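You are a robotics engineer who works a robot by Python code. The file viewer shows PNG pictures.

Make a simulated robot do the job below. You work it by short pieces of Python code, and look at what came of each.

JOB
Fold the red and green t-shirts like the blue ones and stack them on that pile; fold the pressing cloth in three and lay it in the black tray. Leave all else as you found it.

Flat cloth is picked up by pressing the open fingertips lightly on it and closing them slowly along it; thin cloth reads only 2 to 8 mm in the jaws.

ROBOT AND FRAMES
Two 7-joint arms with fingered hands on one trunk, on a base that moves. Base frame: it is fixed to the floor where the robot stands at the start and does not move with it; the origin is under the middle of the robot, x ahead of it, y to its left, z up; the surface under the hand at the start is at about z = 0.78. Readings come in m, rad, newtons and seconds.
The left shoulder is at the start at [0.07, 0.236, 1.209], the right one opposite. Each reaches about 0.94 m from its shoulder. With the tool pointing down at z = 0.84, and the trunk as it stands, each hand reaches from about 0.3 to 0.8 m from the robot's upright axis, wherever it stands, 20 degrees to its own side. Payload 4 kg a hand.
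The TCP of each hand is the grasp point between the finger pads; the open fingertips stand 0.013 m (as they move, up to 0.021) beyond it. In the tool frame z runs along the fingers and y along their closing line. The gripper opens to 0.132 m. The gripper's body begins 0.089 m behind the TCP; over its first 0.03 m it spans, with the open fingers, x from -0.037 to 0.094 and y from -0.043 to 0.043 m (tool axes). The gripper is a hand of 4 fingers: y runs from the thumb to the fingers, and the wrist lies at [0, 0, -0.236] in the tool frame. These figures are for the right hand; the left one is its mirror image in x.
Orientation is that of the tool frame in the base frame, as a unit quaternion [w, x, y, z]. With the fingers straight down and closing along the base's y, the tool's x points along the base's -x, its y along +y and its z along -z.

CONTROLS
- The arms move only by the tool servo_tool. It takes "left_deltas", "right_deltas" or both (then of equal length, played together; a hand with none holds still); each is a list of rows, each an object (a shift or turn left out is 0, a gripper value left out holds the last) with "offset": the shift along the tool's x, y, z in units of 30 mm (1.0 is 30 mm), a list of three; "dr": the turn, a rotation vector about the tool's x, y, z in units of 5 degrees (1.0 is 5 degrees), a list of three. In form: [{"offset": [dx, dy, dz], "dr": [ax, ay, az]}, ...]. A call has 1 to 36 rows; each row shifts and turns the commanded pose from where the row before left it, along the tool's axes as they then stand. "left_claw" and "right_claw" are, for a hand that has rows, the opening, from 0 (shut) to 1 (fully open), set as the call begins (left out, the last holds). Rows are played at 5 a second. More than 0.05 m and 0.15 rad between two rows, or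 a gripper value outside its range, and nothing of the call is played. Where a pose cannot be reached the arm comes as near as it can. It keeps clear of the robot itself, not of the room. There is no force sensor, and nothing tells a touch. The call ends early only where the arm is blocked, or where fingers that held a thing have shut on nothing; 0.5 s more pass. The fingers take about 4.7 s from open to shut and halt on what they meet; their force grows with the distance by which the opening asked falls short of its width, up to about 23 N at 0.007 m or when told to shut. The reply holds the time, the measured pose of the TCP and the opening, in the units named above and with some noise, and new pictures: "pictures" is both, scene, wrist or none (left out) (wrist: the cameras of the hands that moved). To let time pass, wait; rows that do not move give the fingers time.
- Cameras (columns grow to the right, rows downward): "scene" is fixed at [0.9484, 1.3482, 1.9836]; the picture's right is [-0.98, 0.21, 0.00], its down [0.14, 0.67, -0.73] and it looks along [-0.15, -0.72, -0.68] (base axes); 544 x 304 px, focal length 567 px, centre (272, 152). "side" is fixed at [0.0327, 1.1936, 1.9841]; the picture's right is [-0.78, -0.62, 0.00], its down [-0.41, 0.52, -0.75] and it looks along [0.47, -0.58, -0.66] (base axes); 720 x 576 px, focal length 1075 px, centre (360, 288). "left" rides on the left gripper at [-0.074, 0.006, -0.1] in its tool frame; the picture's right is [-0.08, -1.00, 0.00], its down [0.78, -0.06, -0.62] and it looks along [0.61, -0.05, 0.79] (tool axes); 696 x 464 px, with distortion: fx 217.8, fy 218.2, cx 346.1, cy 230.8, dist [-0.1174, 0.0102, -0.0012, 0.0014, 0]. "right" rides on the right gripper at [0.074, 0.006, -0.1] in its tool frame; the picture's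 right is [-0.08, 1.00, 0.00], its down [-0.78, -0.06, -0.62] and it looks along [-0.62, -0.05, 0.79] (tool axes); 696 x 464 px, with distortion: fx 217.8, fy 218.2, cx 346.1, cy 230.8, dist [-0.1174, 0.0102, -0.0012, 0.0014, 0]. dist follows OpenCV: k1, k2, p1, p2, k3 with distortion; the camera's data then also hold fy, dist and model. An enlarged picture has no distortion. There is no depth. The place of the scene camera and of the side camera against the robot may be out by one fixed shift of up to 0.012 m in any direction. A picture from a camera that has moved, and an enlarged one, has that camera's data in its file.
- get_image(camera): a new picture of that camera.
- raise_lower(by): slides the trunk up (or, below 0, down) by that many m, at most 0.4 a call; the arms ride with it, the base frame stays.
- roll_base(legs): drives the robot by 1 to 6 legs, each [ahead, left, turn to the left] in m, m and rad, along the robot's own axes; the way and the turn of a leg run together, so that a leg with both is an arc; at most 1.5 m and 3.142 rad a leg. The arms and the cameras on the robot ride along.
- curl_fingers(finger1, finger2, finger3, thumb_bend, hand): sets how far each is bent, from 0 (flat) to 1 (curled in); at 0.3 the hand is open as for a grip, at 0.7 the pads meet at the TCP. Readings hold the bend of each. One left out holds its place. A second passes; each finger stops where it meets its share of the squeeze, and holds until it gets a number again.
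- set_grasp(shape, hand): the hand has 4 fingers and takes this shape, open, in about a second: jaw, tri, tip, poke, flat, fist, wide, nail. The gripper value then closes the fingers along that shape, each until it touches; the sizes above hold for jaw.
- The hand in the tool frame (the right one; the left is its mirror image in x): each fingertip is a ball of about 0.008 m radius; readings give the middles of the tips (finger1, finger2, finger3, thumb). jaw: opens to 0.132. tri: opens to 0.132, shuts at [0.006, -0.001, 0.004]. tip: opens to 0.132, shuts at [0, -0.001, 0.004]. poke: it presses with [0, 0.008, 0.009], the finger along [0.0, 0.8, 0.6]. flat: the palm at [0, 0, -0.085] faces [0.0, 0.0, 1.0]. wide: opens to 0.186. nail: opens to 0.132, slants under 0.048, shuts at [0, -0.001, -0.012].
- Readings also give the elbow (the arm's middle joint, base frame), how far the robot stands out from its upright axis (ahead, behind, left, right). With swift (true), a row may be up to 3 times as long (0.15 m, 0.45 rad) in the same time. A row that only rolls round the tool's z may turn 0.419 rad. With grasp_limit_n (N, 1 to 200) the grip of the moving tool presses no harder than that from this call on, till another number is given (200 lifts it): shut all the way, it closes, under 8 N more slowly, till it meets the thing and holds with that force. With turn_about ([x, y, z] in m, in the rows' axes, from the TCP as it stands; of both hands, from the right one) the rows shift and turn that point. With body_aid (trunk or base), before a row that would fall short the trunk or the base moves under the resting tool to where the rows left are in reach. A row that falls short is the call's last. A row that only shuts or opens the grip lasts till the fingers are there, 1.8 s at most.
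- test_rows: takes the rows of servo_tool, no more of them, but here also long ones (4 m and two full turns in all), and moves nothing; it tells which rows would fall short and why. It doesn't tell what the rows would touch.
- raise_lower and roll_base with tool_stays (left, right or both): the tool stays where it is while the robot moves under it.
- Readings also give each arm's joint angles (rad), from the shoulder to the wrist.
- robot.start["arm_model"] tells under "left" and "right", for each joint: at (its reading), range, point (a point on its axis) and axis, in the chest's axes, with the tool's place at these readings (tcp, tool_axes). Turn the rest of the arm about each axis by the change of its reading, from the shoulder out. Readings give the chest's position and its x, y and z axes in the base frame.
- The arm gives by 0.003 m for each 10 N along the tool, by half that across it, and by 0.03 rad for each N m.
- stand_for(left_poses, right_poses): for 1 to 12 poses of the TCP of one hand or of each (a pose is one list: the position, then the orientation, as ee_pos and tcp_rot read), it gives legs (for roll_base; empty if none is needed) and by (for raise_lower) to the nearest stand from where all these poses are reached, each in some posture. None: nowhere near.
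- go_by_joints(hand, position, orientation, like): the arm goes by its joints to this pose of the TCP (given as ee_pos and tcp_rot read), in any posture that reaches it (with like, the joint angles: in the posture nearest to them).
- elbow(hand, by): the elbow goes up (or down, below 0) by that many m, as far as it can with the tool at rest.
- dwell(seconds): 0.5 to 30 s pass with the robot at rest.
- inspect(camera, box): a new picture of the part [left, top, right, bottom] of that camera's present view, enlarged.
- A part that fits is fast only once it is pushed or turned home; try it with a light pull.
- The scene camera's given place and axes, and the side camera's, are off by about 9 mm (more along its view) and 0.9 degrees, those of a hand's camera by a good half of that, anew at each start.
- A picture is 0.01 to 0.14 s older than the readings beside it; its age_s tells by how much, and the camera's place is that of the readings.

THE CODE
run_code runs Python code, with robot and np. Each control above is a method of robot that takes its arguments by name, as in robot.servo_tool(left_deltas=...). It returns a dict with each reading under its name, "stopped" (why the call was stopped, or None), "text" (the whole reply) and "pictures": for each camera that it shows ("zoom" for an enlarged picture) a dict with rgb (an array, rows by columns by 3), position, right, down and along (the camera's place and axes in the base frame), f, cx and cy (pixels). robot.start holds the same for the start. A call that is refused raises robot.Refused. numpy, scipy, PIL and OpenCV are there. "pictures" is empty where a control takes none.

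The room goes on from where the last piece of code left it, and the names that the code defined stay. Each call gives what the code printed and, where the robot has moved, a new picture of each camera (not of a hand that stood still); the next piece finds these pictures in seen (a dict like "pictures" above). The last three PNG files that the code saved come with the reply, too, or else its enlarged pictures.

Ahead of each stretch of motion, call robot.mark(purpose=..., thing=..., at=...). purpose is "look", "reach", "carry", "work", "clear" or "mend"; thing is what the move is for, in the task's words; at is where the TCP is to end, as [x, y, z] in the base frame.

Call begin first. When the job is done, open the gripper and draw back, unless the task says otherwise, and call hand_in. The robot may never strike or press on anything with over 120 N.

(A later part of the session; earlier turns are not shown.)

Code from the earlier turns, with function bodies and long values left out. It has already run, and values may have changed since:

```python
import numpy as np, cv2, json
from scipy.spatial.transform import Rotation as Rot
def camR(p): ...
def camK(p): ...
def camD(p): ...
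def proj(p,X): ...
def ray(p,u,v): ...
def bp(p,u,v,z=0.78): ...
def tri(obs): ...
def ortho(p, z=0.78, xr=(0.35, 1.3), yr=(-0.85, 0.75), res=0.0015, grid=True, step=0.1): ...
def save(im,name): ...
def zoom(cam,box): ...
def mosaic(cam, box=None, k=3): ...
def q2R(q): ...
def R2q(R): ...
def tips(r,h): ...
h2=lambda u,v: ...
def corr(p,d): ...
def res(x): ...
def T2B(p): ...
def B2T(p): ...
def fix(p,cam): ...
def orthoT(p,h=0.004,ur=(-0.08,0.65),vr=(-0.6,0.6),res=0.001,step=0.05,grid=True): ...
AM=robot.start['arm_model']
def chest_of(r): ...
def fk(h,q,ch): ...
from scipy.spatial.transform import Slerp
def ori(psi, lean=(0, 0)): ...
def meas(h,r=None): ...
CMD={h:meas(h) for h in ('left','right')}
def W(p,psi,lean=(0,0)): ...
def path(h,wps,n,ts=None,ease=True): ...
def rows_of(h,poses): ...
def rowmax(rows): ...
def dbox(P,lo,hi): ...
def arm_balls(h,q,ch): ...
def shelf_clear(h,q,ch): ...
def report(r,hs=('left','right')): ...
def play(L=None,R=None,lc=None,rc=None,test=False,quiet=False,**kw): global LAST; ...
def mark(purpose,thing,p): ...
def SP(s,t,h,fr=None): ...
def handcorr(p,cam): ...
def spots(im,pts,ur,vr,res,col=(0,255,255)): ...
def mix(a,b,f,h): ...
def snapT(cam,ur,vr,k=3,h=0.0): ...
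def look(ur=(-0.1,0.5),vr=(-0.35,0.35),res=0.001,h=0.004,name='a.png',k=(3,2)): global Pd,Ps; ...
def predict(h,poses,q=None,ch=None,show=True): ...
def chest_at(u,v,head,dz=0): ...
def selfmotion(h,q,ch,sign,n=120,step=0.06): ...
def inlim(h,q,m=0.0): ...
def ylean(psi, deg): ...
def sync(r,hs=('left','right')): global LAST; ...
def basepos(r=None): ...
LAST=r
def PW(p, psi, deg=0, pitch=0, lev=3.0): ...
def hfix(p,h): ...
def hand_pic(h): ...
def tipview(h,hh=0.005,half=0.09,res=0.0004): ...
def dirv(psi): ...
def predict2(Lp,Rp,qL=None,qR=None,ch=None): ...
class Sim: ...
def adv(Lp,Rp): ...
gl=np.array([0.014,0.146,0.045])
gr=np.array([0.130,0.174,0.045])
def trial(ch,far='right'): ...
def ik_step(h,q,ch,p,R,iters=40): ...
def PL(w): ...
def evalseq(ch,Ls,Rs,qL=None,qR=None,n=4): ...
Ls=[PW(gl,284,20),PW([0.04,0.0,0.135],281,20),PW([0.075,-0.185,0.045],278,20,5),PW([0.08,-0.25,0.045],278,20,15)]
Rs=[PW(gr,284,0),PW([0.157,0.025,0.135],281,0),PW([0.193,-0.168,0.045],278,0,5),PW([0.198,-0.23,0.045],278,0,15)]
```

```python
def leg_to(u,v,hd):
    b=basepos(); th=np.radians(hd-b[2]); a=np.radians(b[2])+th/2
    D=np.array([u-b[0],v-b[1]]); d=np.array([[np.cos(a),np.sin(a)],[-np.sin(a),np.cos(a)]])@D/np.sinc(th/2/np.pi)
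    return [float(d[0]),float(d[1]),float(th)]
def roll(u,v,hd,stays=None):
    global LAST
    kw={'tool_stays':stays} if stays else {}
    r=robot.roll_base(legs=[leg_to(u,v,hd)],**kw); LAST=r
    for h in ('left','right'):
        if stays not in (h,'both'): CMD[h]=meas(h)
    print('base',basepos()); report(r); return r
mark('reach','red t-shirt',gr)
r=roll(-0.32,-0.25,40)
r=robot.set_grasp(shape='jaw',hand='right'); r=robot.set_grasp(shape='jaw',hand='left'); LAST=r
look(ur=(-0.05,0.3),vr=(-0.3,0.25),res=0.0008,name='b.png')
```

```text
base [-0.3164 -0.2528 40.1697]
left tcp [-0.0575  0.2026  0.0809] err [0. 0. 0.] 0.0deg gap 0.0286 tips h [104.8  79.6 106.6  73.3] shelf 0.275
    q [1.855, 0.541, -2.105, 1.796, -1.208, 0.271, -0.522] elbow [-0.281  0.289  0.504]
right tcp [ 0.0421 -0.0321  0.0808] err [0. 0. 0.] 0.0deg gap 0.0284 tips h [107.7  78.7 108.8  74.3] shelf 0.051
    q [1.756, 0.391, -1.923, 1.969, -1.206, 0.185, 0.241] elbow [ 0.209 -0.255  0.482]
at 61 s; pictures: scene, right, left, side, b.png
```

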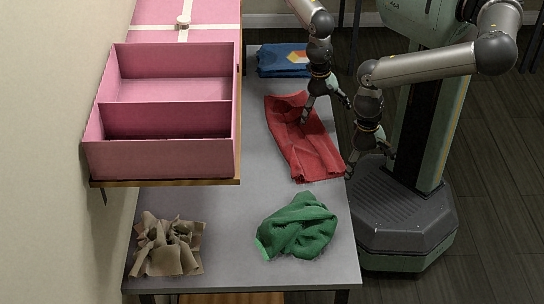

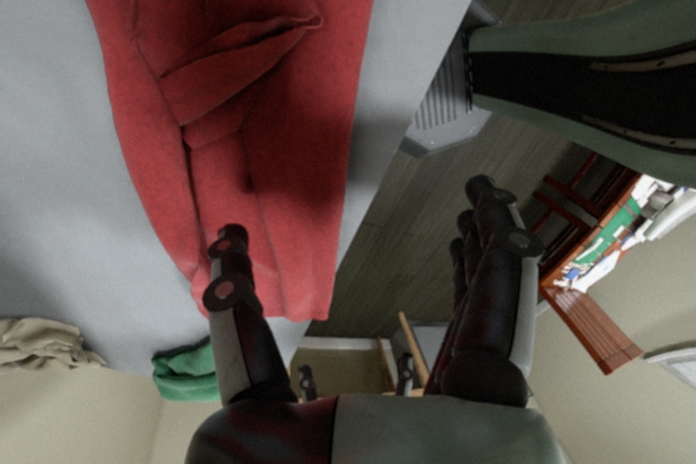

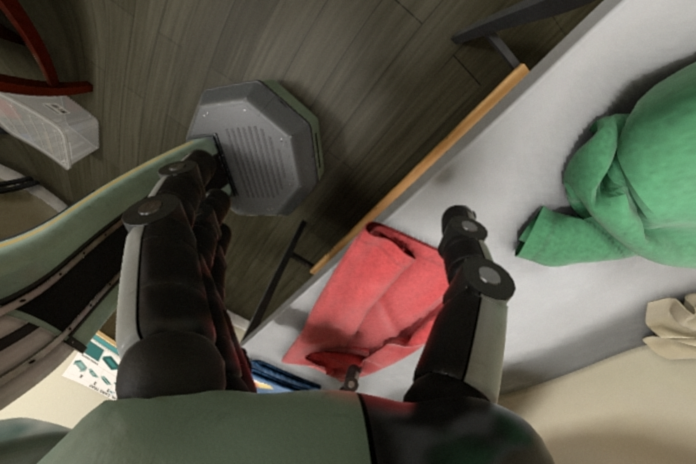

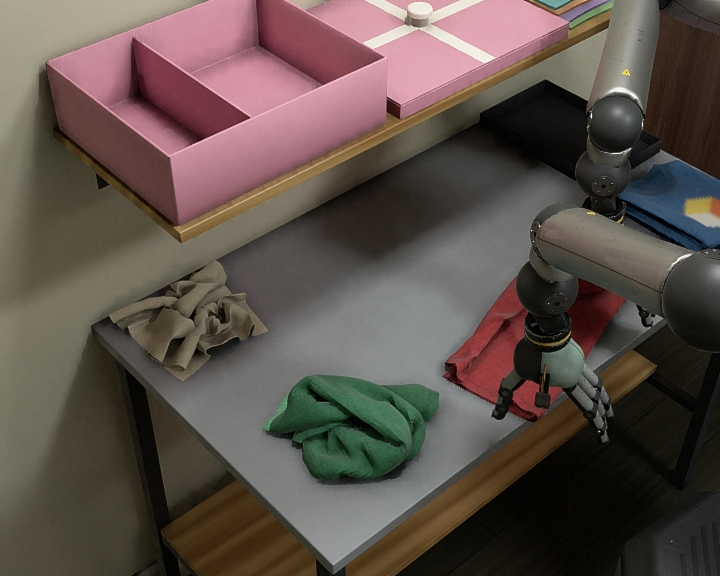

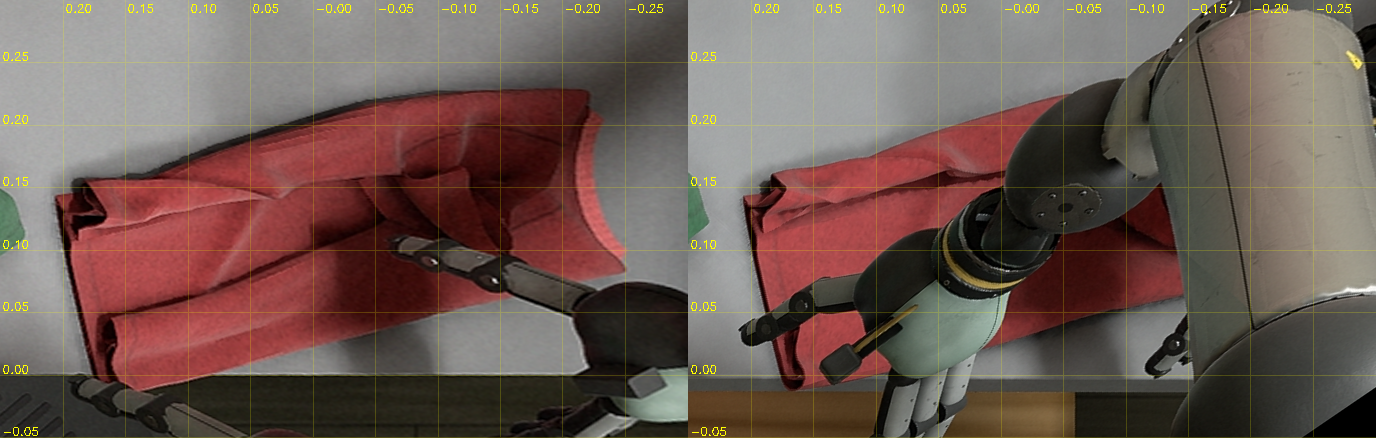

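```python
gl=np.array([0.021,0.143,0.04]); gr=np.array([0.135,0.171,0.04])
Lp=path('left',[PW([-0.01,0.17,0.07],255,8),PW(gl,284,7)],18); Rp=path('right',[PW([0.11,0.06,0.08],245,-5),PW([0.137,0.15,0.065],277,-12),PW(gr,284,-14)],18)
predict2(Lp,Rp); t=play(Lp,Rp,test=True)
if 'every row' in t['text']:
    r=play(Lp,Rp,lc=0.042,rc=0.042)
    save(np.hstack([tipview('left',0.010),tipview('right',0.010)]),'a.png')
```

```text
arm-arm 0.009 @18 | shelf L 0.258 @18 R 0.052 @1 | ikerr 0.000 0.050 [ 1.64  0.48 -1.92  1.81 -1.13 -0.07  0.86] [ 1.63 -0.35 -2.55  0.57 -0.85  1.13 -1.47]
[array([0.009, 0.081]), array([0.016, 0.088])]
right hand would fall short: row 18 (row 18: joint 3 at its end (1 is at the shoulder); short by 0.007 m and 0.017 rad; the last pose is in reach with the trunk moved by -0.1 m; with body_aid the robot looks for a place from which the rows are in reach)
left fingertips at the last pose, as now bent (base frame): [[0.503, 0.113, 0.818], [0.526, 0.116, 0.82], [0.549, 0.116, 0.823], [0.515, 0.262, 0.814]]
right fingertips at the last pose, as now bent (base frame): [[0.667, 0.127, 0.815], [0.645, 0.125, 0.82], [0.623, 0.123, 0.826], [0.631, 0.274, 0.814]]
at 61 s; pictures: scene, side
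```

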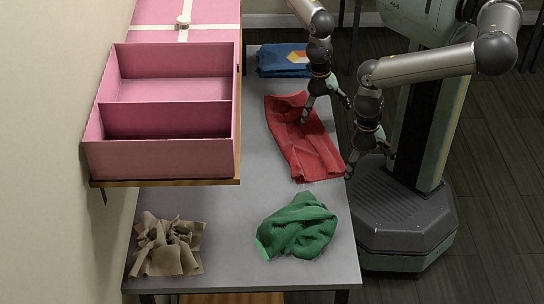

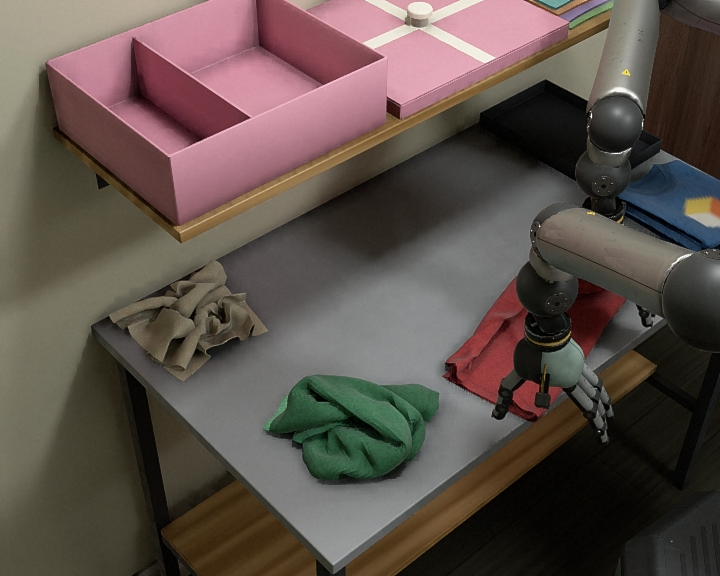

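```python
gl=np.array([0.021,0.143,0.04]); gr=np.array([0.135,0.171,0.04])
Lp=path('left',[PW([-0.01,0.17,0.07],255,15),PW(gl,284,21)],18); Rp=path('right',[PW([0.11,0.06,0.08],245,0),PW([0.137,0.15,0.065],277,-2),PW(gr,284,-3)],18)
predict2(Lp,Rp); t=play(Lp,Rp,test=True)
with Sim():
    t2=play(Lp+[PW(gl-[0,0,0.025],284,21)],Rp+[PW(gr-[0,0,0.025],284,-3)],test=True)
if 'every row' in t['text'] and 'every row' in t2['text']:
    LAST=robot.set_grasp(shape='tip',hand='left')
    r=play(Lp,Rp,lc=0.042,rc=0.042)
    save(np.hstack([tipview('left',0.010),tipview('right',0.010)]),'a.png')
```

```text
arm-arm 0.031 @17 | shelf L 0.275 @1 R 0.052 @1 | ikerr 0.000 0.000 [ 1.6   0.62 -1.93  2.02 -0.97 -0.37  0.84] [ 1.7  -0.28 -2.4   0.82 -1.01  0.71 -1.47]
[array([0.009, 0.084]), array([0.016, 0.087])]
every row is in reach
left fingertips at the last pose, as now bent (base frame): [[0.504, 0.113, 0.812], [0.526, 0.116, 0.82], [0.547, 0.116, 0.829], [0.516, 0.262, 0.814]]
right fingertips at the last pose, as now bent (base frame): [[0.667, 0.127, 0.82], [0.644, 0.125, 0.821], [0.621, 0.123, 0.822], [0.631, 0.274, 0.814]]
[array([0.025, 0.084]), array([0.025, 0.087])]
every row is in reach
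left fingertips at the last pose, as now bent (base frame): [[0.504, 0.113, 0.787], [0.526, 0.116, 0.795], [0.547, 0.116, 0.804], [0.516, 0.262, 0.789]]
right fingertips at the last pose, as now bent (base frame): [[0.667, 0.127, 0.795], [0.644, 0.125, 0.796], [0.621, 0.123, 0.797], [0.631, 0.274, 0.789]]
left tcp [0.0196 0.1422 0.044 ] err [-0.1  0.3  0. ] 0.3deg gap 0.0418 tips h [53.6 40.7 66.8 38.6] shelf 0.301
    q [1.593, 0.625, -1.913, 2.028, -0.986, -0.379, 0.845] elbow [-0.299  0.304  0.428]
right tcp [0.1363 0.1704 0.0439] err [ 0.9  0.1 -0.3] 0.1deg gap 0.0422 tips h [38.8 40.4 40.8 37.9] shelf 0.119
    q [1.682, -0.251, -2.306, 0.806, -1.096, 0.639, -1.541] elbow [ 0.074 -0.089  0.448]
at 67 s; pictures: scene, right, left, side, a.png
```

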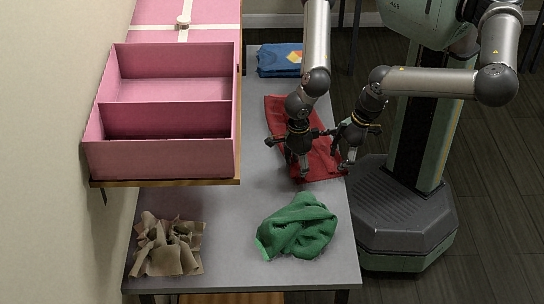

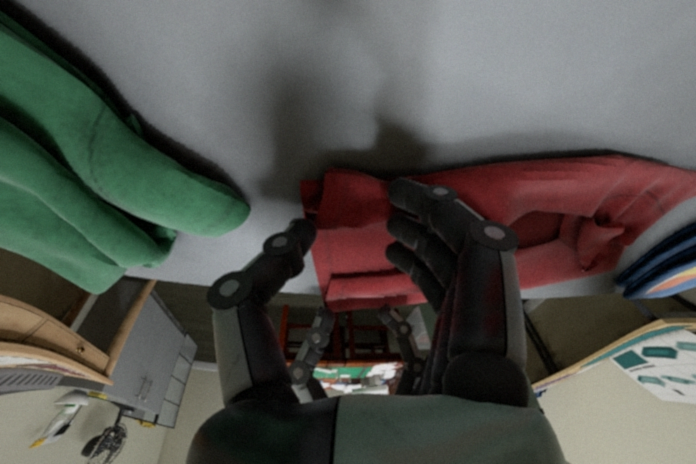

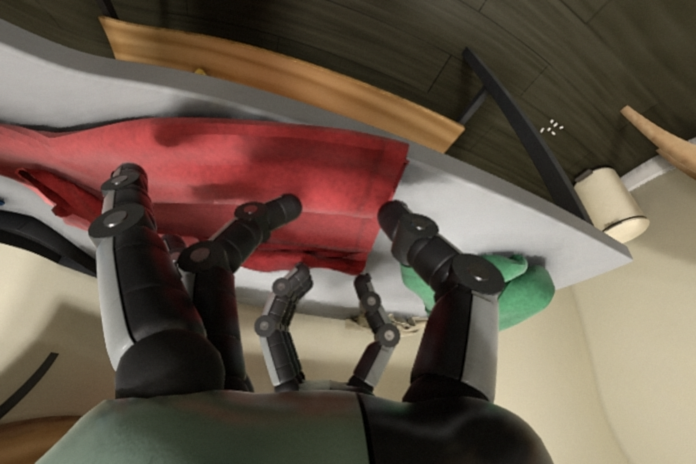

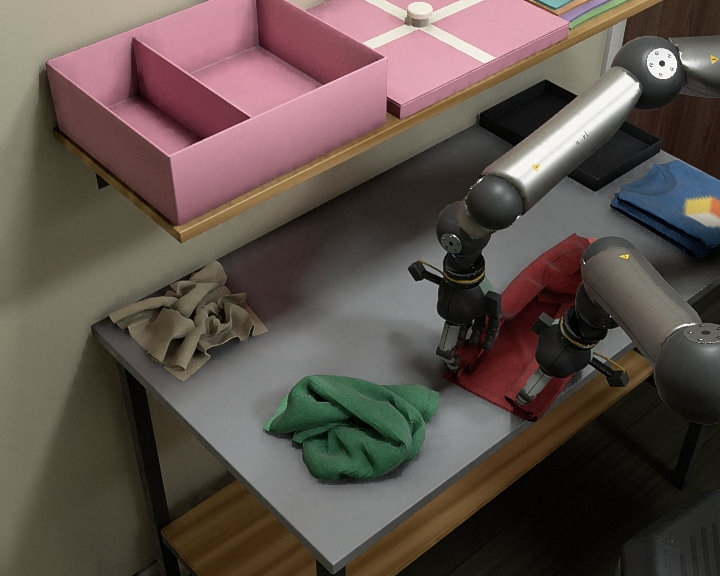

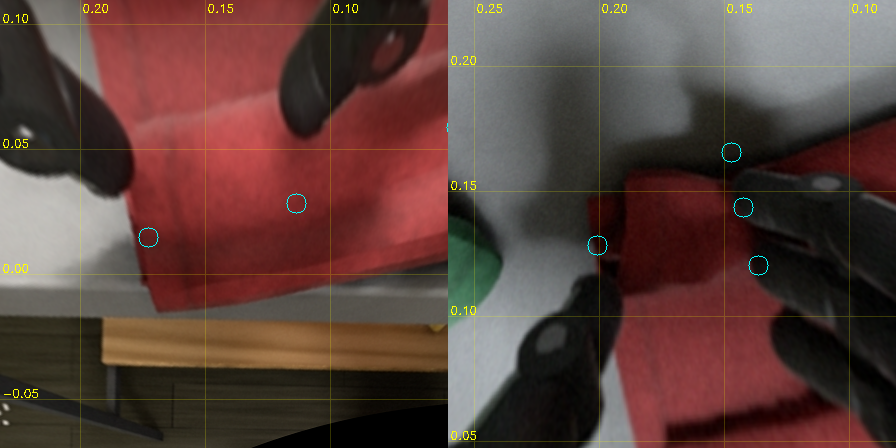

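```python
gl=np.array([0.022,0.140,0.0145]); gr=np.array([0.132,0.166,0.014])
mark('reach','red t-shirt',gr)
r=play(path('left',[PW(gl,284,21,lev=2)],5),path('right',[PW(gr,284,-3,lev=2)],5))
a=zoom('left',[250,140,450,273]); b=zoom('right',[250,150,450,283])
```

```text
left tcp [0.0208 0.1392 0.0214] err [0.1 0.4 2.9] 0.3deg gap 0.0422 tips h [29.1 17.6 42.8 17.9] shelf 0.312
    q [1.562, 0.595, -1.953, 2.0, -0.942, -0.431, 0.834] elbow [-0.29   0.3    0.418]
right tcp [0.1331 0.1651 0.0205] err [ 0.7 -0.1  2.3] 0.3deg gap 0.0422 tips h [14.9 16.3 16.7 15.1] shelf 0.133
    q [1.623, -0.213, -2.231, 0.82, -1.115, 0.524, -1.567] elbow [ 0.084 -0.096  0.432]
at 68 s; pictures: scene, right, left, side, 196_zoom.png, 197_zoom.png
```

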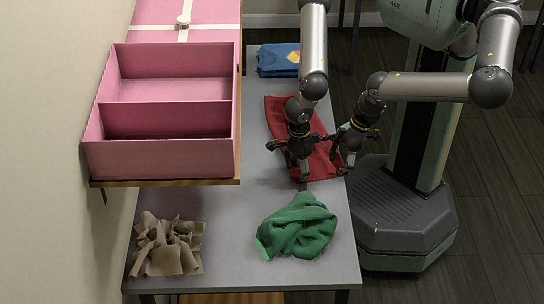

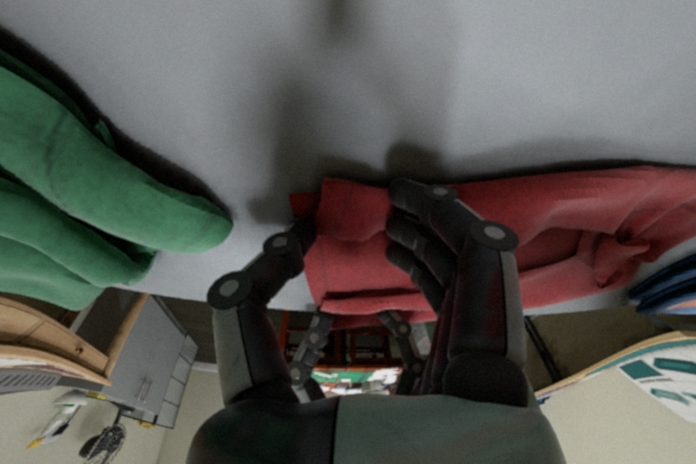

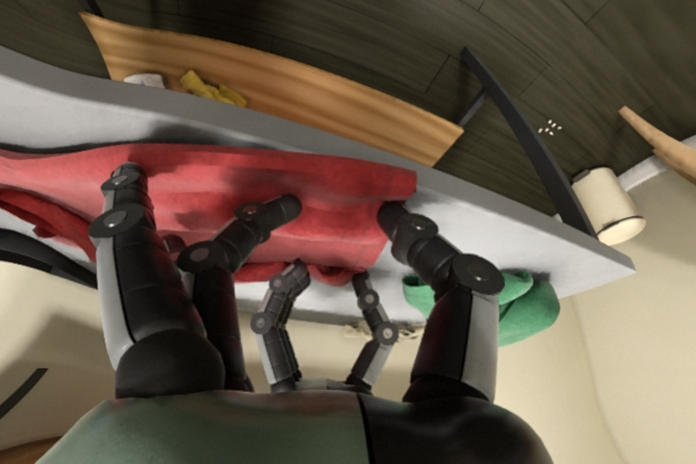

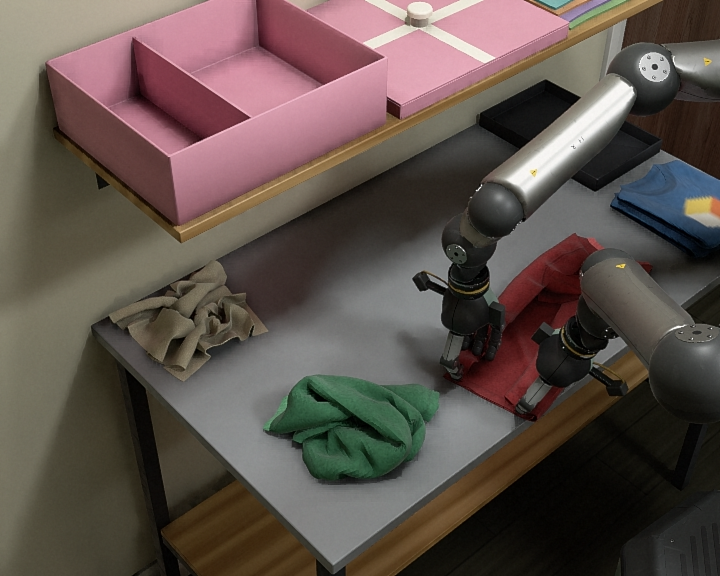

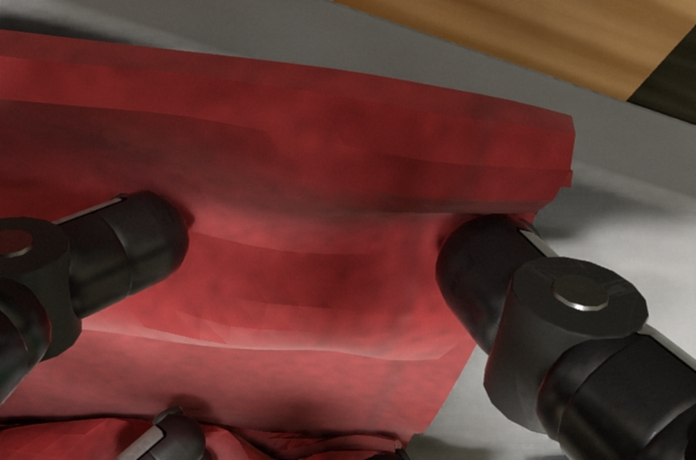

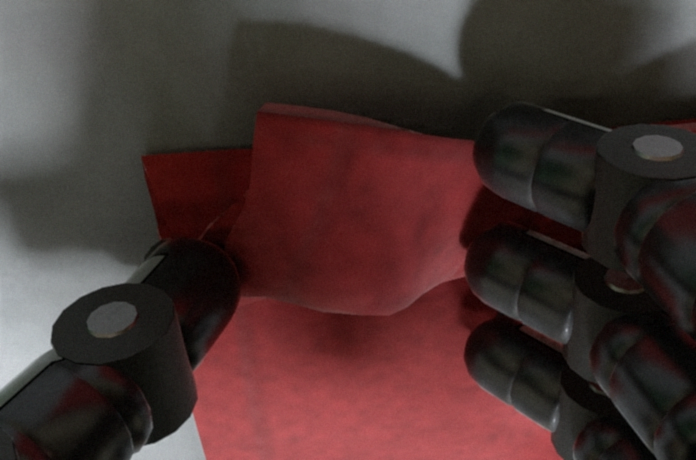

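```python
def pinch(L=None,R=None,shift=0.015,n=9,lim=10):
    # L,R: (p,psi,lean,lev); the hand follows toward the fingers' side while closing
    def one(h,a):
        if a is None: return None
        p,psi,deg,lev=a[:4]; sh=a[4] if len(a)>4 else shift; p=np.array(p); d=dirv(psi)
        return path(h,[PW(p+0.1*sh*d,psi,deg,lev=lev),PW(p+sh*d,psi,deg,lev=lev),PW(p+sh*d,psi,deg,lev=lev)],n,ts=[0,1,n-2,n],ease=False)
    r=play(one('left',L),one('right',R),lc=0 if L is not None else None,rc=0 if R is not None else None,grasp_limit_n=lim)
    held(r); return r
def held(r=None):
    r=r or LAST
    for h in ('left','right'):
        t=np.array(r[h+'_fingertips']); print(h,'tip-thumb %.4f'%np.linalg.norm(t[1]-t[3]),t[[1,3]].tolist())
r=pinch((gl-[0,0,0.001],284,21,1.5),(gr-[0,0,0.001],284,-3,1.5))
a=zoom('left',[250,140,450,273]); b=zoom('right',[250,150,450,283])
```

```text
left tcp [0.0245 0.1242 0.0211] err [0.2 0.  3.7] 0.2deg gap 0.0038 tips h [23.2 17.3 39.5 17.1] shelf 0.308
    q [1.557, 0.548, -1.946, 2.002, -0.972, -0.452, 0.888] elbow [-0.275  0.294  0.416]
right tcp [0.1367 0.1508 0.0204] err [0.7 0.1 3.2] 0.2deg gap 0.0068 tips h [12.9 16.3 16.9 15.6] shelf 0.127
    q [1.639, -0.136, -2.187, 0.934, -1.105, 0.464, -1.546] elbow [ 0.105 -0.111  0.438]
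left tip-thumb 0.0202 [[0.0003, 0.0089, 0.0044], [0.0, -0.0113, 0.004]]
right tip-thumb 0.0347 [[-0.0002, 0.0155, 0.0045], [-0.0008, -0.0192, 0.0044]]
at 71 s; pictures: scene, right, left, side, 200_zoom.png, 201_zoom.png
```

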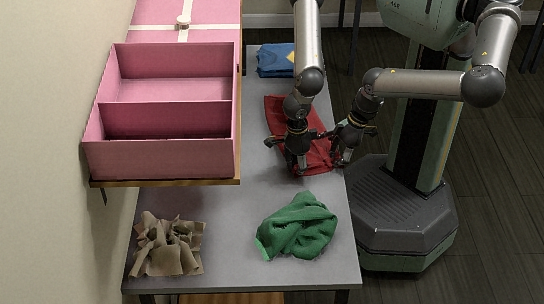

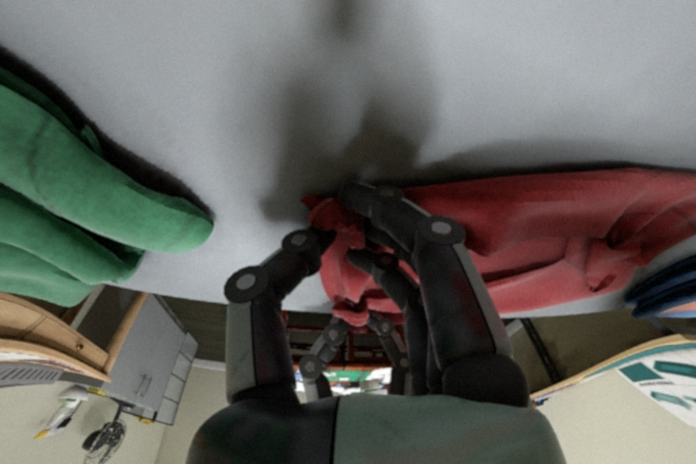

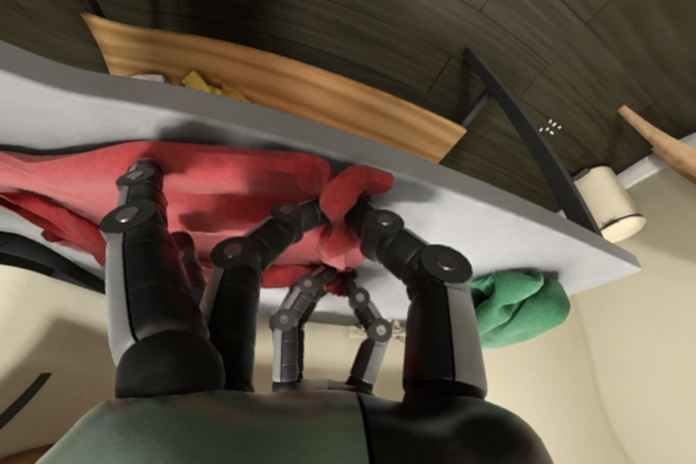

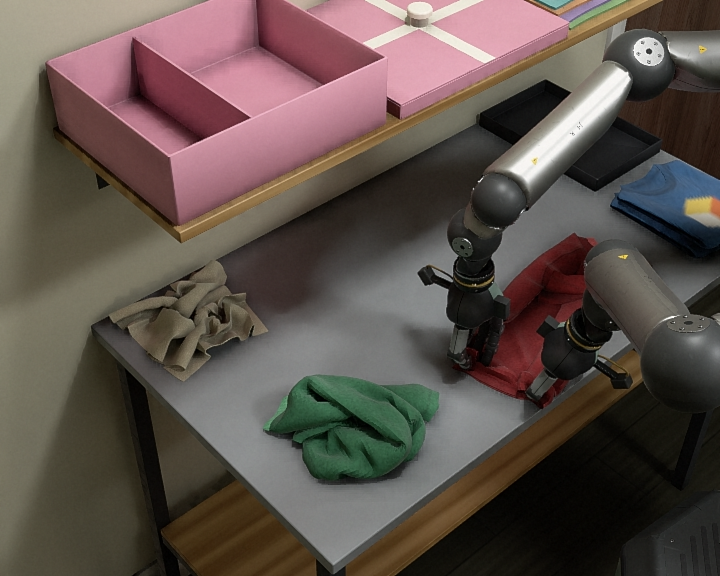

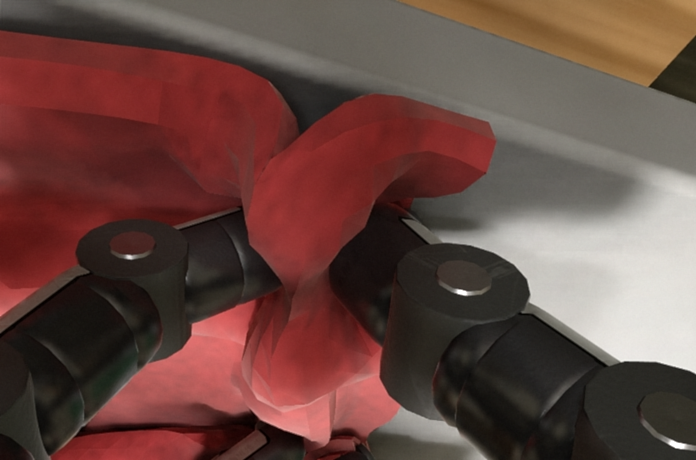

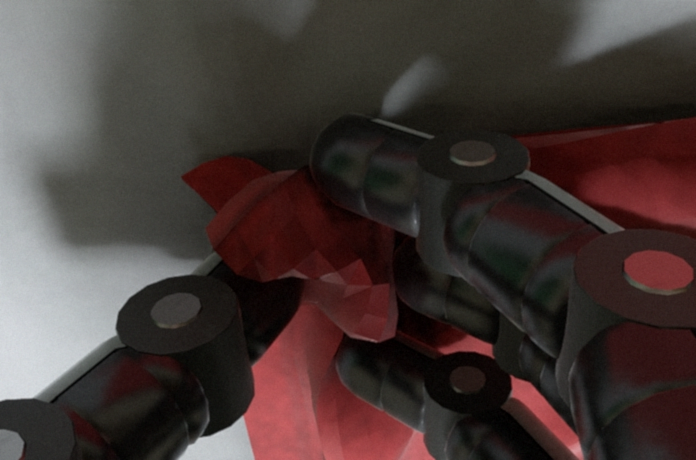

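```python
def pair(mid,psi,half,leanL,leanR,pitch=0,lev=1.5):
    x=np.array([-np.sin(np.radians(psi)),np.cos(np.radians(psi)),0])  # tool x: toward the right hand
    return PW(np.array(mid)-half*x,psi,leanL,pitch,lev),PW(np.array(mid)+half*x,psi,leanR,pitch,lev)
def ppath(wps,n,**kw): return path('left',[w[0] for w in wps],n,**kw),path('right',[w[1] for w in wps],n,**kw)
hf=0.058
wps=[pair([0.088,0.115,0.075],283,hf,21,-2),pair([0.107,0.04,0.13],281,hf,21,0),pair([0.123,-0.03,0.14],280,hf,21,0),pair([0.136,-0.10,0.115],278,hf,21,0),pair([0.144,-0.152,0.078],277,hf,21,0),pair([0.147,-0.175,0.05],277,hf,21,0)]
Lp,Rp=ppath(wps,22,ts=[0,0.07,0.165,0.24,0.315,0.38,0.42])
predict2(Lp,Rp); t=play(Lp,Rp,test=True)
```

```text
arm-arm 0.023 @14 | shelf L 0.213 @15 R 0.029 @22 | ikerr 0.000 0.000 [ 1.59 -0.32 -1.85  1.75 -1.23 -0.39  1.47] [ 1.88  0.84 -2.2   2.02 -1.15  0.02 -1.44]
[array([0.022, 0.01 ]), array([0.023, 0.011])]
every row is in reach
left fingertips at the last pose, as now bent (base frame): [[0.508, -0.23, 0.827], [0.536, -0.152, 0.827], [0.553, -0.225, 0.84], [0.536, -0.131, 0.828]]
right fingertips at the last pose, as now bent (base frame): [[0.675, -0.145, 0.828], [0.652, -0.161, 0.827], [0.629, -0.147, 0.829], [0.653, -0.135, 0.829]]
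at 72 s; pictures: scene, side
```

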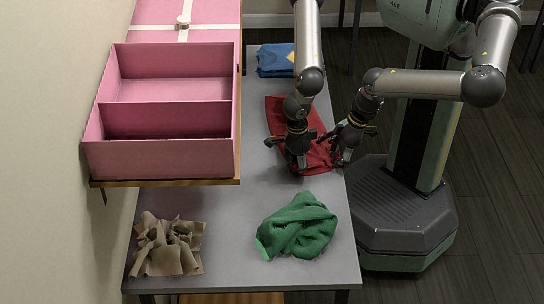

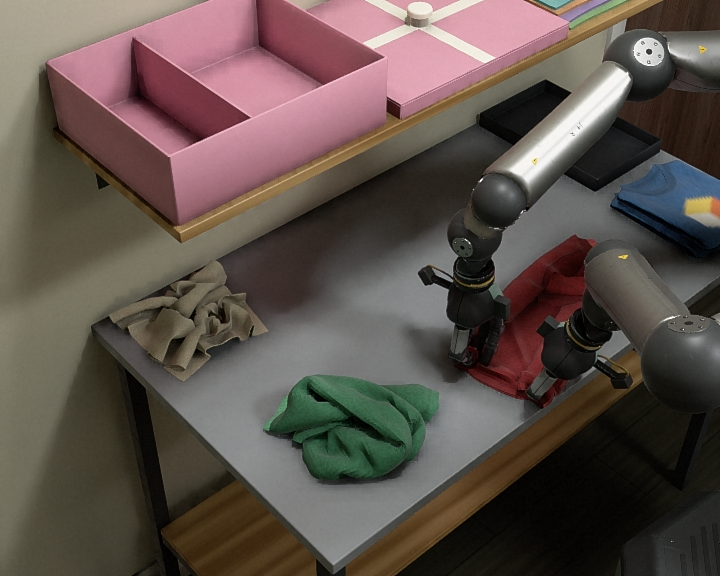

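```python
mark('work','red t-shirt',[0.204,-0.168,0.054])
wps=[pair([0.088,0.115,0.075],283,hf,21,-2),pair([0.107,0.04,0.13],281,hf,22,1),pair([0.123,-0.03,0.14],280,hf,24,3)]
Lp,Rp=ppath(wps,12,ts=[0,0.07,0.165,0.24])
r=play(Lp,Rp); held()
a=zoom('scene',[230,70,370,190]); b=zoom('side',[430,180,680,380])
```

```text
left tcp [ 0.0641 -0.0412  0.1436] err [-0.3  0.1 -0.3] 0.2deg gap 0.0024 tips h [132.5 139.9 151.1 139.1] shelf 0.226
    q [1.831, 0.105, -1.787, 2.114, -1.208, -0.29, 1.463] elbow [-0.158  0.196  0.516]
right tcp [ 0.1799 -0.0211  0.1442] err [-0.2 -0.3 -0. ] 0.3deg gap 0.0008 tips h [142.4 140.  139.8 142.3] shelf 0.080
    q [1.962, 0.457, -2.032, 1.81, -1.253, 0.23, -1.306] elbow [ 0.207 -0.287  0.544]
left tip-thumb 0.0203 [[0.0003, 0.0089, 0.0044], [0.0004, -0.0114, 0.0048]]
right tip-thumb 0.0219 [[-0.0002, 0.0127, 0.0045], [0.0005, -0.009, 0.0017]]
at 75 s; pictures: scene, right, left, side, 206_zoom.png, 207_zoom.png
```

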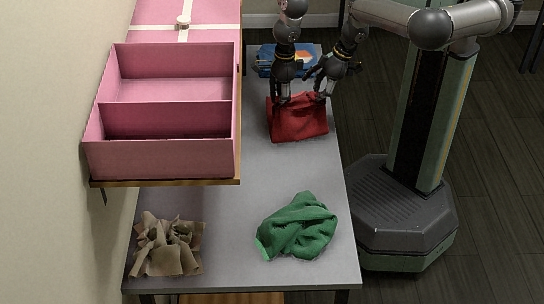

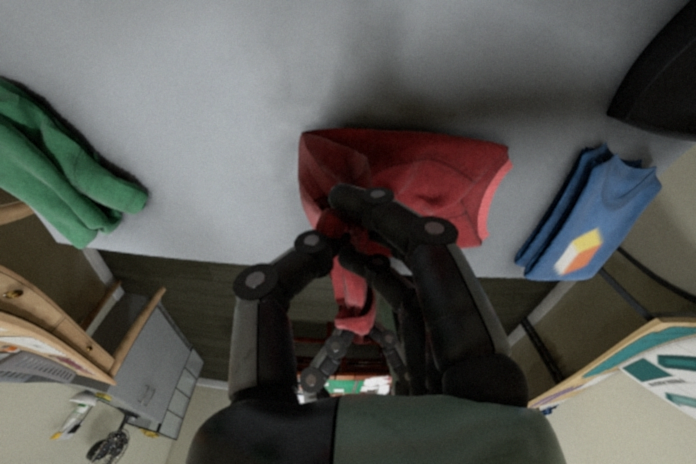

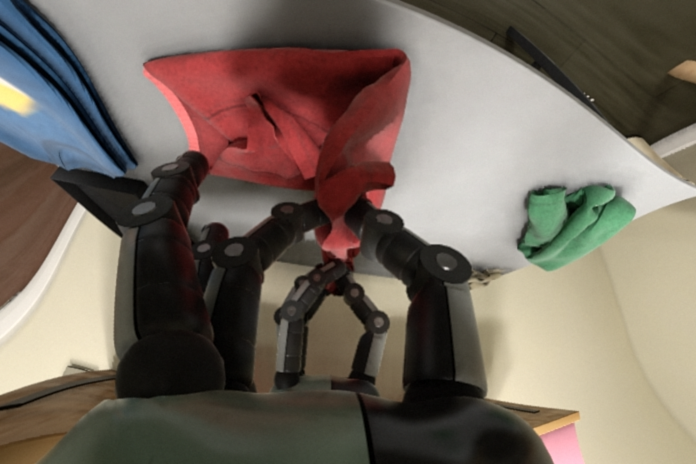

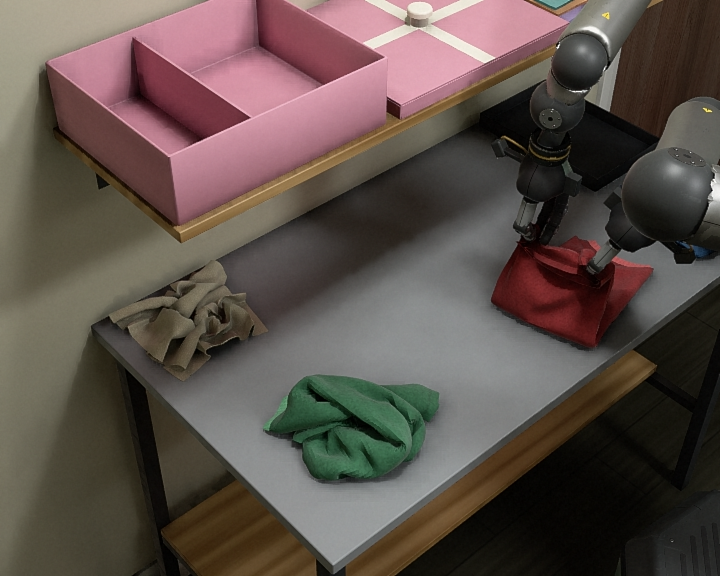

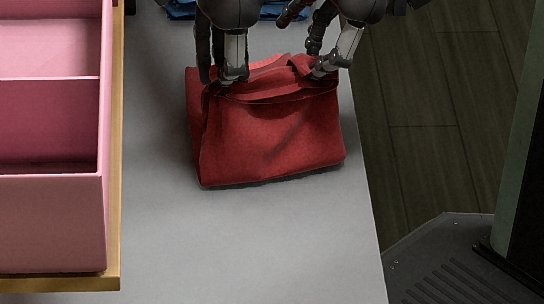

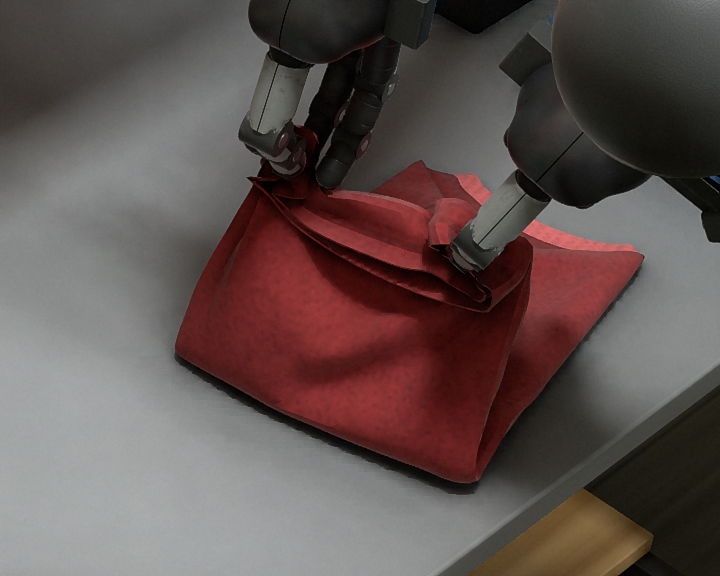

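```python
wps=[pair([0.136,-0.10,0.115],278,hf,25,4),pair([0.144,-0.152,0.078],277,hf,25,4),pair([0.147,-0.177,0.05],277,hf,25,4)]
Lp,Rp=ppath(wps,11,ts=[0,0.075,0.14,0.18])
predict2(Lp,Rp); t=play(Lp,Rp,test=True)
r=play(Lp,Rp); held()
look(ur=(-0.02,0.3),vr=(-0.35,0.1),res=0.0007,name='b.png',h=0.01)
```

```text
arm-arm 0.024 @1 | shelf L 0.222 @3 R 0.035 @11 | ikerr 0.000 0.000 [ 1.62 -0.33 -1.88  1.81 -1.2  -0.47  1.54] [ 1.88  0.83 -2.21  2.08 -1.16 -0.07 -1.38]
[array([0.02 , 0.011]), array([0.021, 0.011])]
every row is in reach
left fingertips at the last pose, as now bent (base frame): [[0.511, -0.221, 0.82], [0.535, -0.154, 0.827], [0.553, -0.223, 0.84], [0.536, -0.134, 0.828]]
right fingertips at the last pose, as now bent (base frame): [[0.675, -0.146, 0.83], [0.652, -0.162, 0.827], [0.629, -0.146, 0.827], [0.652, -0.14, 0.831]]
left tcp [ 0.0875 -0.1848  0.0539] err [-0.2  0.4  0.1] 0.3deg gap 0.0024 tips h [42.5 50.3 61.7 49.4] shelf 0.246
    q [1.663, -0.346, -1.904, 1.822, -1.168, -0.44, 1.567] elbow [-0.077  0.066  0.45 ]
right tcp [ 0.2048 -0.1713  0.0537] err [ 0.4 -0.4 -0.5] 0.4deg gap 0.0008 tips h [52.4 48.1 48.9 51.8] shelf 0.035
    q [1.885, 0.843, -2.206, 2.094, -1.162, -0.077, -1.386] elbow [ 0.233 -0.415  0.491]
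left tip-thumb 0.0203 [[0.0003, 0.0089, 0.0044], [0.0004, -0.0114, 0.0048]]
right tip-thumb 0.0235 [[-0.0001, 0.0141, 0.006], [0.0005, -0.009, 0.0017]]
at 78 s; pictures: scene, right, left, side, b.png
```

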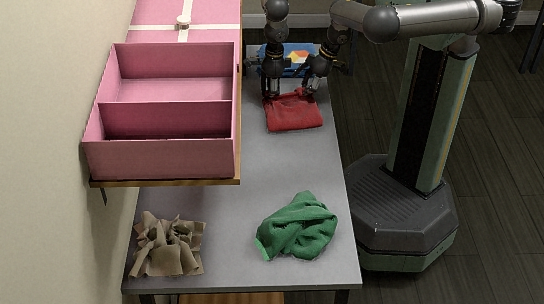

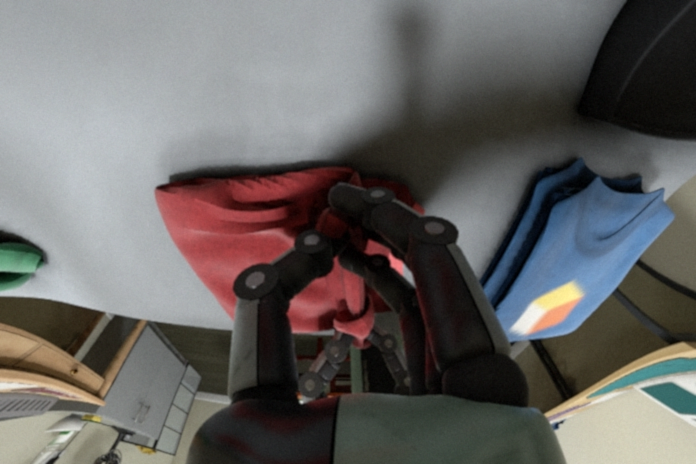

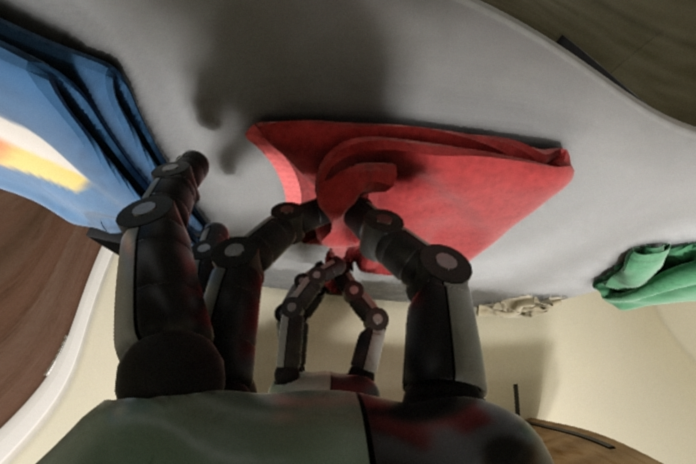

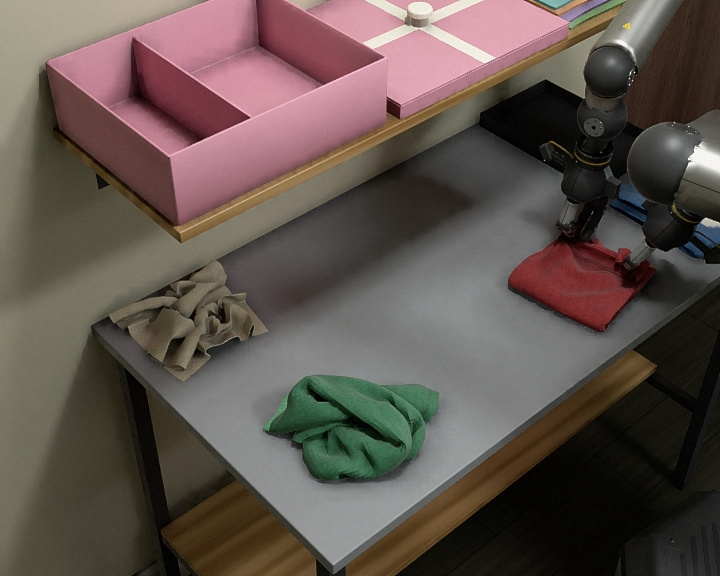

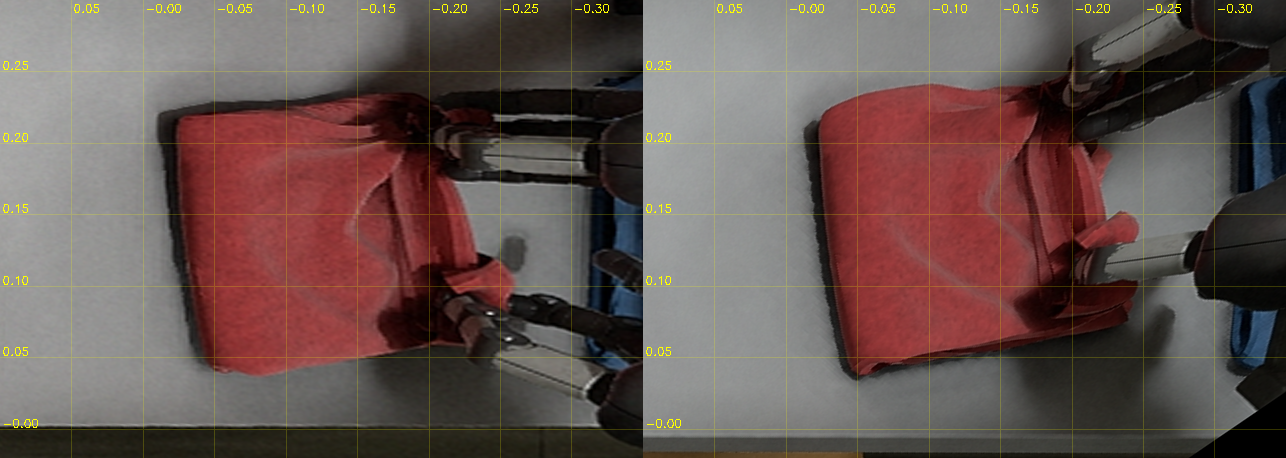

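```python
wps=[pair([0.149,-0.196,0.051],277,hf,25,4,8),pair([0.152,-0.222,0.052],277,hf,25,4,14),pair([0.155,-0.255,0.052],277,hf,25,4,16),pair([0.15,-0.25,0.095],277,hf,25,4,16)]
Lp,Rp=ppath(wps,16,ts=[0,5,9,13,16],ease=False)
predict2(Lp,Rp); t=play(Lp,Rp,test=True)
if 'every row' in t['text']:
    mark('clear','red t-shirt',[0.207,-0.243,0.1])
    r=play(Lp,Rp,lc=0.032,rc=0.034)
    look(ur=(-0.02,0.3),vr=(-0.35,0.1),res=0.0007,name='b.png',h=0.015)
```

```text
arm-arm 0.022 @14 | shelf L 0.224 @16 R 0.035 @1 | ikerr 0.000 0.000 [ 1.55 -0.24 -1.74  1.87 -1.06 -0.46  1.36] [ 2.08  0.72 -2.37  2.14 -1.32  0.11 -1.29]
[array([0.021, 0.028]), array([0.021, 0.028])]
every row is in reach
left fingertips at the last pose, as now bent (base frame): [[0.493, -0.289, 0.885], [0.526, -0.226, 0.875], [0.535, -0.291, 0.904], [0.528, -0.207, 0.87]]
right fingertips at the last pose, as now bent (base frame): [[0.666, -0.219, 0.874], [0.643, -0.235, 0.875], [0.62, -0.218, 0.871], [0.644, -0.213, 0.873]]
left tcp [ 0.0906 -0.2569  0.0992] err [0.  0.1 0.3] 0.1deg gap 0.0332 tips h [129.  101.2 147.9  88.7] shelf 0.224
    q [1.641, -0.267, -1.794, 1.881, -0.981, -0.422, 1.417] elbow [-0.085  0.092  0.449]
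right tcp [ 0.2075 -0.2433  0.0992] err [ 0.2 -0.6 -0.1] 0.2deg gap 0.0342 tips h [103.1 102.2 100.2  87.4] shelf 0.064
    q [2.051, 0.754, -2.325, 2.147, -1.358, 0.093, -1.302] elbow [ 0.223 -0.395  0.538]
at 85 s; pictures: scene, right, left, side, b.png
```

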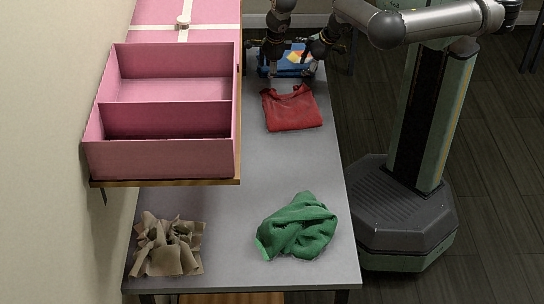

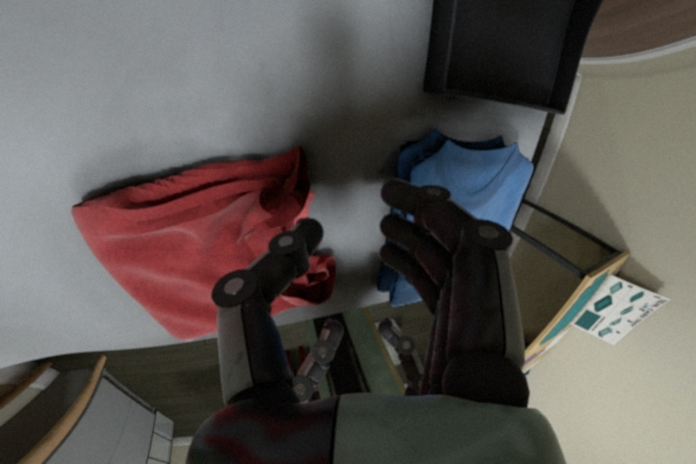

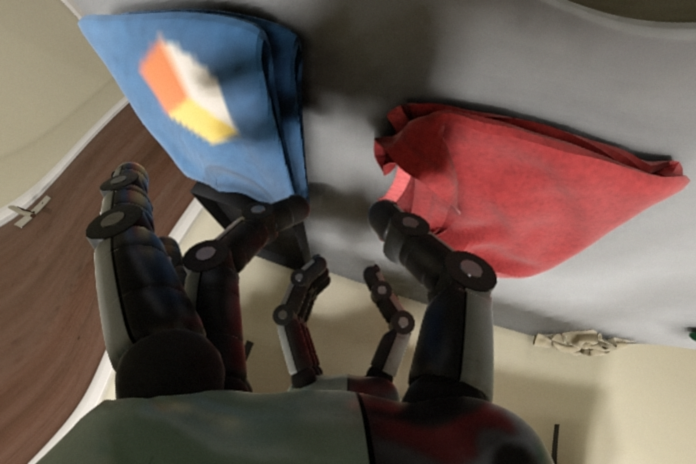

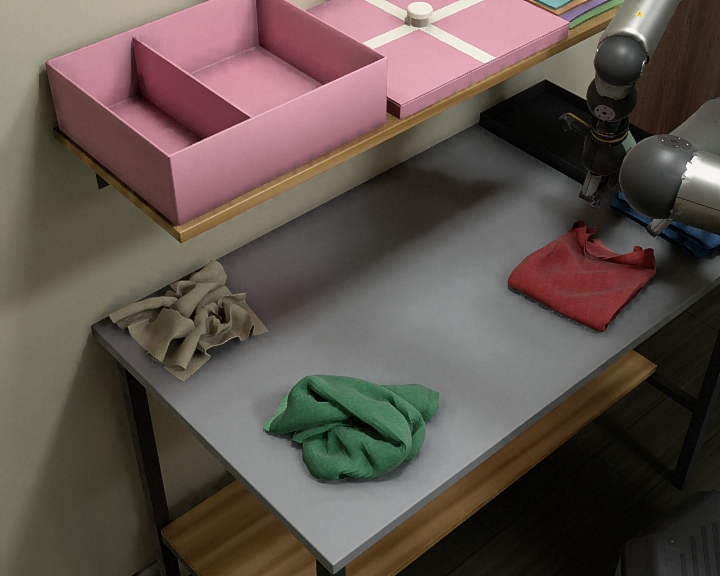

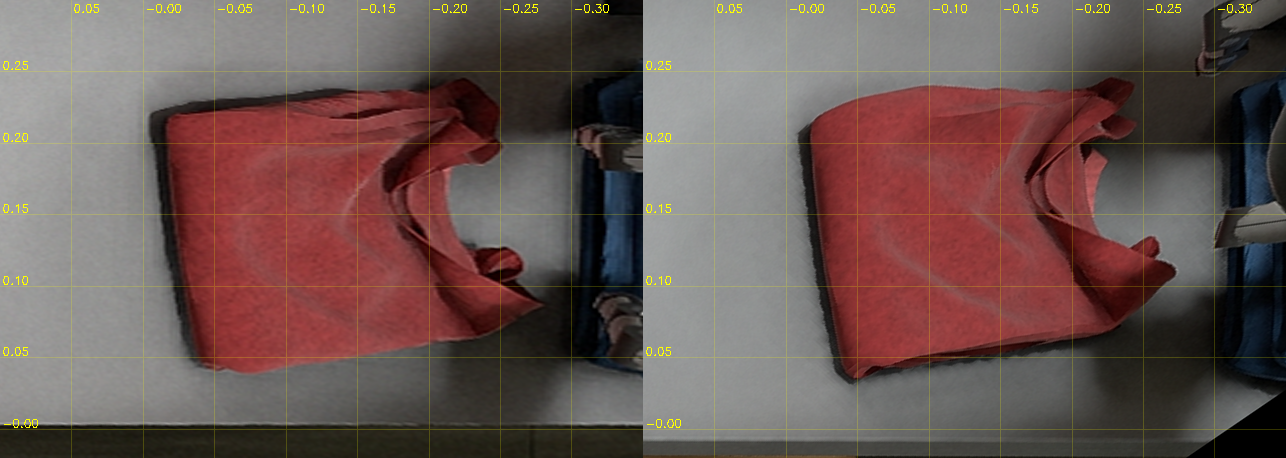

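```python
fm=np.array([0.1285,-0.021,0]); nrm=dirv(97)
g=fm-0.017*nrm
wps=[pair([0.14,-0.12,0.095],277,0.062,21,2,10),pair(g+[0,0,0.05],277,0.064,18,0,6)]
Lp,Rp=ppath(wps,12)
predict2(Lp,Rp); t=play(Lp,Rp,test=True)
if 'every row' in t['text']:
    mark('reach','red t-shirt',g+[0.064,0.008,0.02])
    r=play(Lp,Rp,lc=0.044,rc=0.044)
    save(np.hstack([tipview('left',0.014),tipview('right',0.012)]),'a.png')
```

```text
arm-arm 0.023 @1 | shelf L 0.224 @1 R 0.061 @7 | ikerr 0.000 0.000 [ 1.66  0.16 -1.93  1.97 -0.97 -0.29  1.14] [ 1.84  0.32 -2.22  1.6  -1.13  0.27 -1.33]
[array([0.024, 0.022]), array([0.024, 0.019])]
every row is in reach
left fingertips at the last pose, as now bent (base frame): [[0.5, -0.103, 0.85], [0.534, -0.029, 0.83], [0.544, -0.105, 0.864], [0.537, 0.021, 0.825]]
right fingertips at the last pose, as now bent (base frame): [[0.686, -0.036, 0.83], [0.663, -0.035, 0.83], [0.64, -0.034, 0.83], [0.665, 0.017, 0.824]]
left tcp [ 0.0652 -0.0463  0.054 ] err [-0.5 -0.1 -0.1] 0.2deg gap 0.0446 tips h [72.5 53.2 85.9 46.5] shelf 0.251
    q [1.658, 0.148, -1.922, 1.972, -0.988, -0.295, 1.161] elbow [-0.161  0.215  0.452]
right tcp [ 0.1943 -0.0301  0.0539] err [ 0.2  0.4 -0.4] 0.2deg gap 0.0436 tips h [53.1 52.2 53.  45.3] shelf 0.059
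    q [1.822, 0.342, -2.176, 1.616, -1.176, 0.243, -1.337] elbow [ 0.203 -0.245  0.499]
at 88 s; pictures: scene, right, left, side, a.png
```

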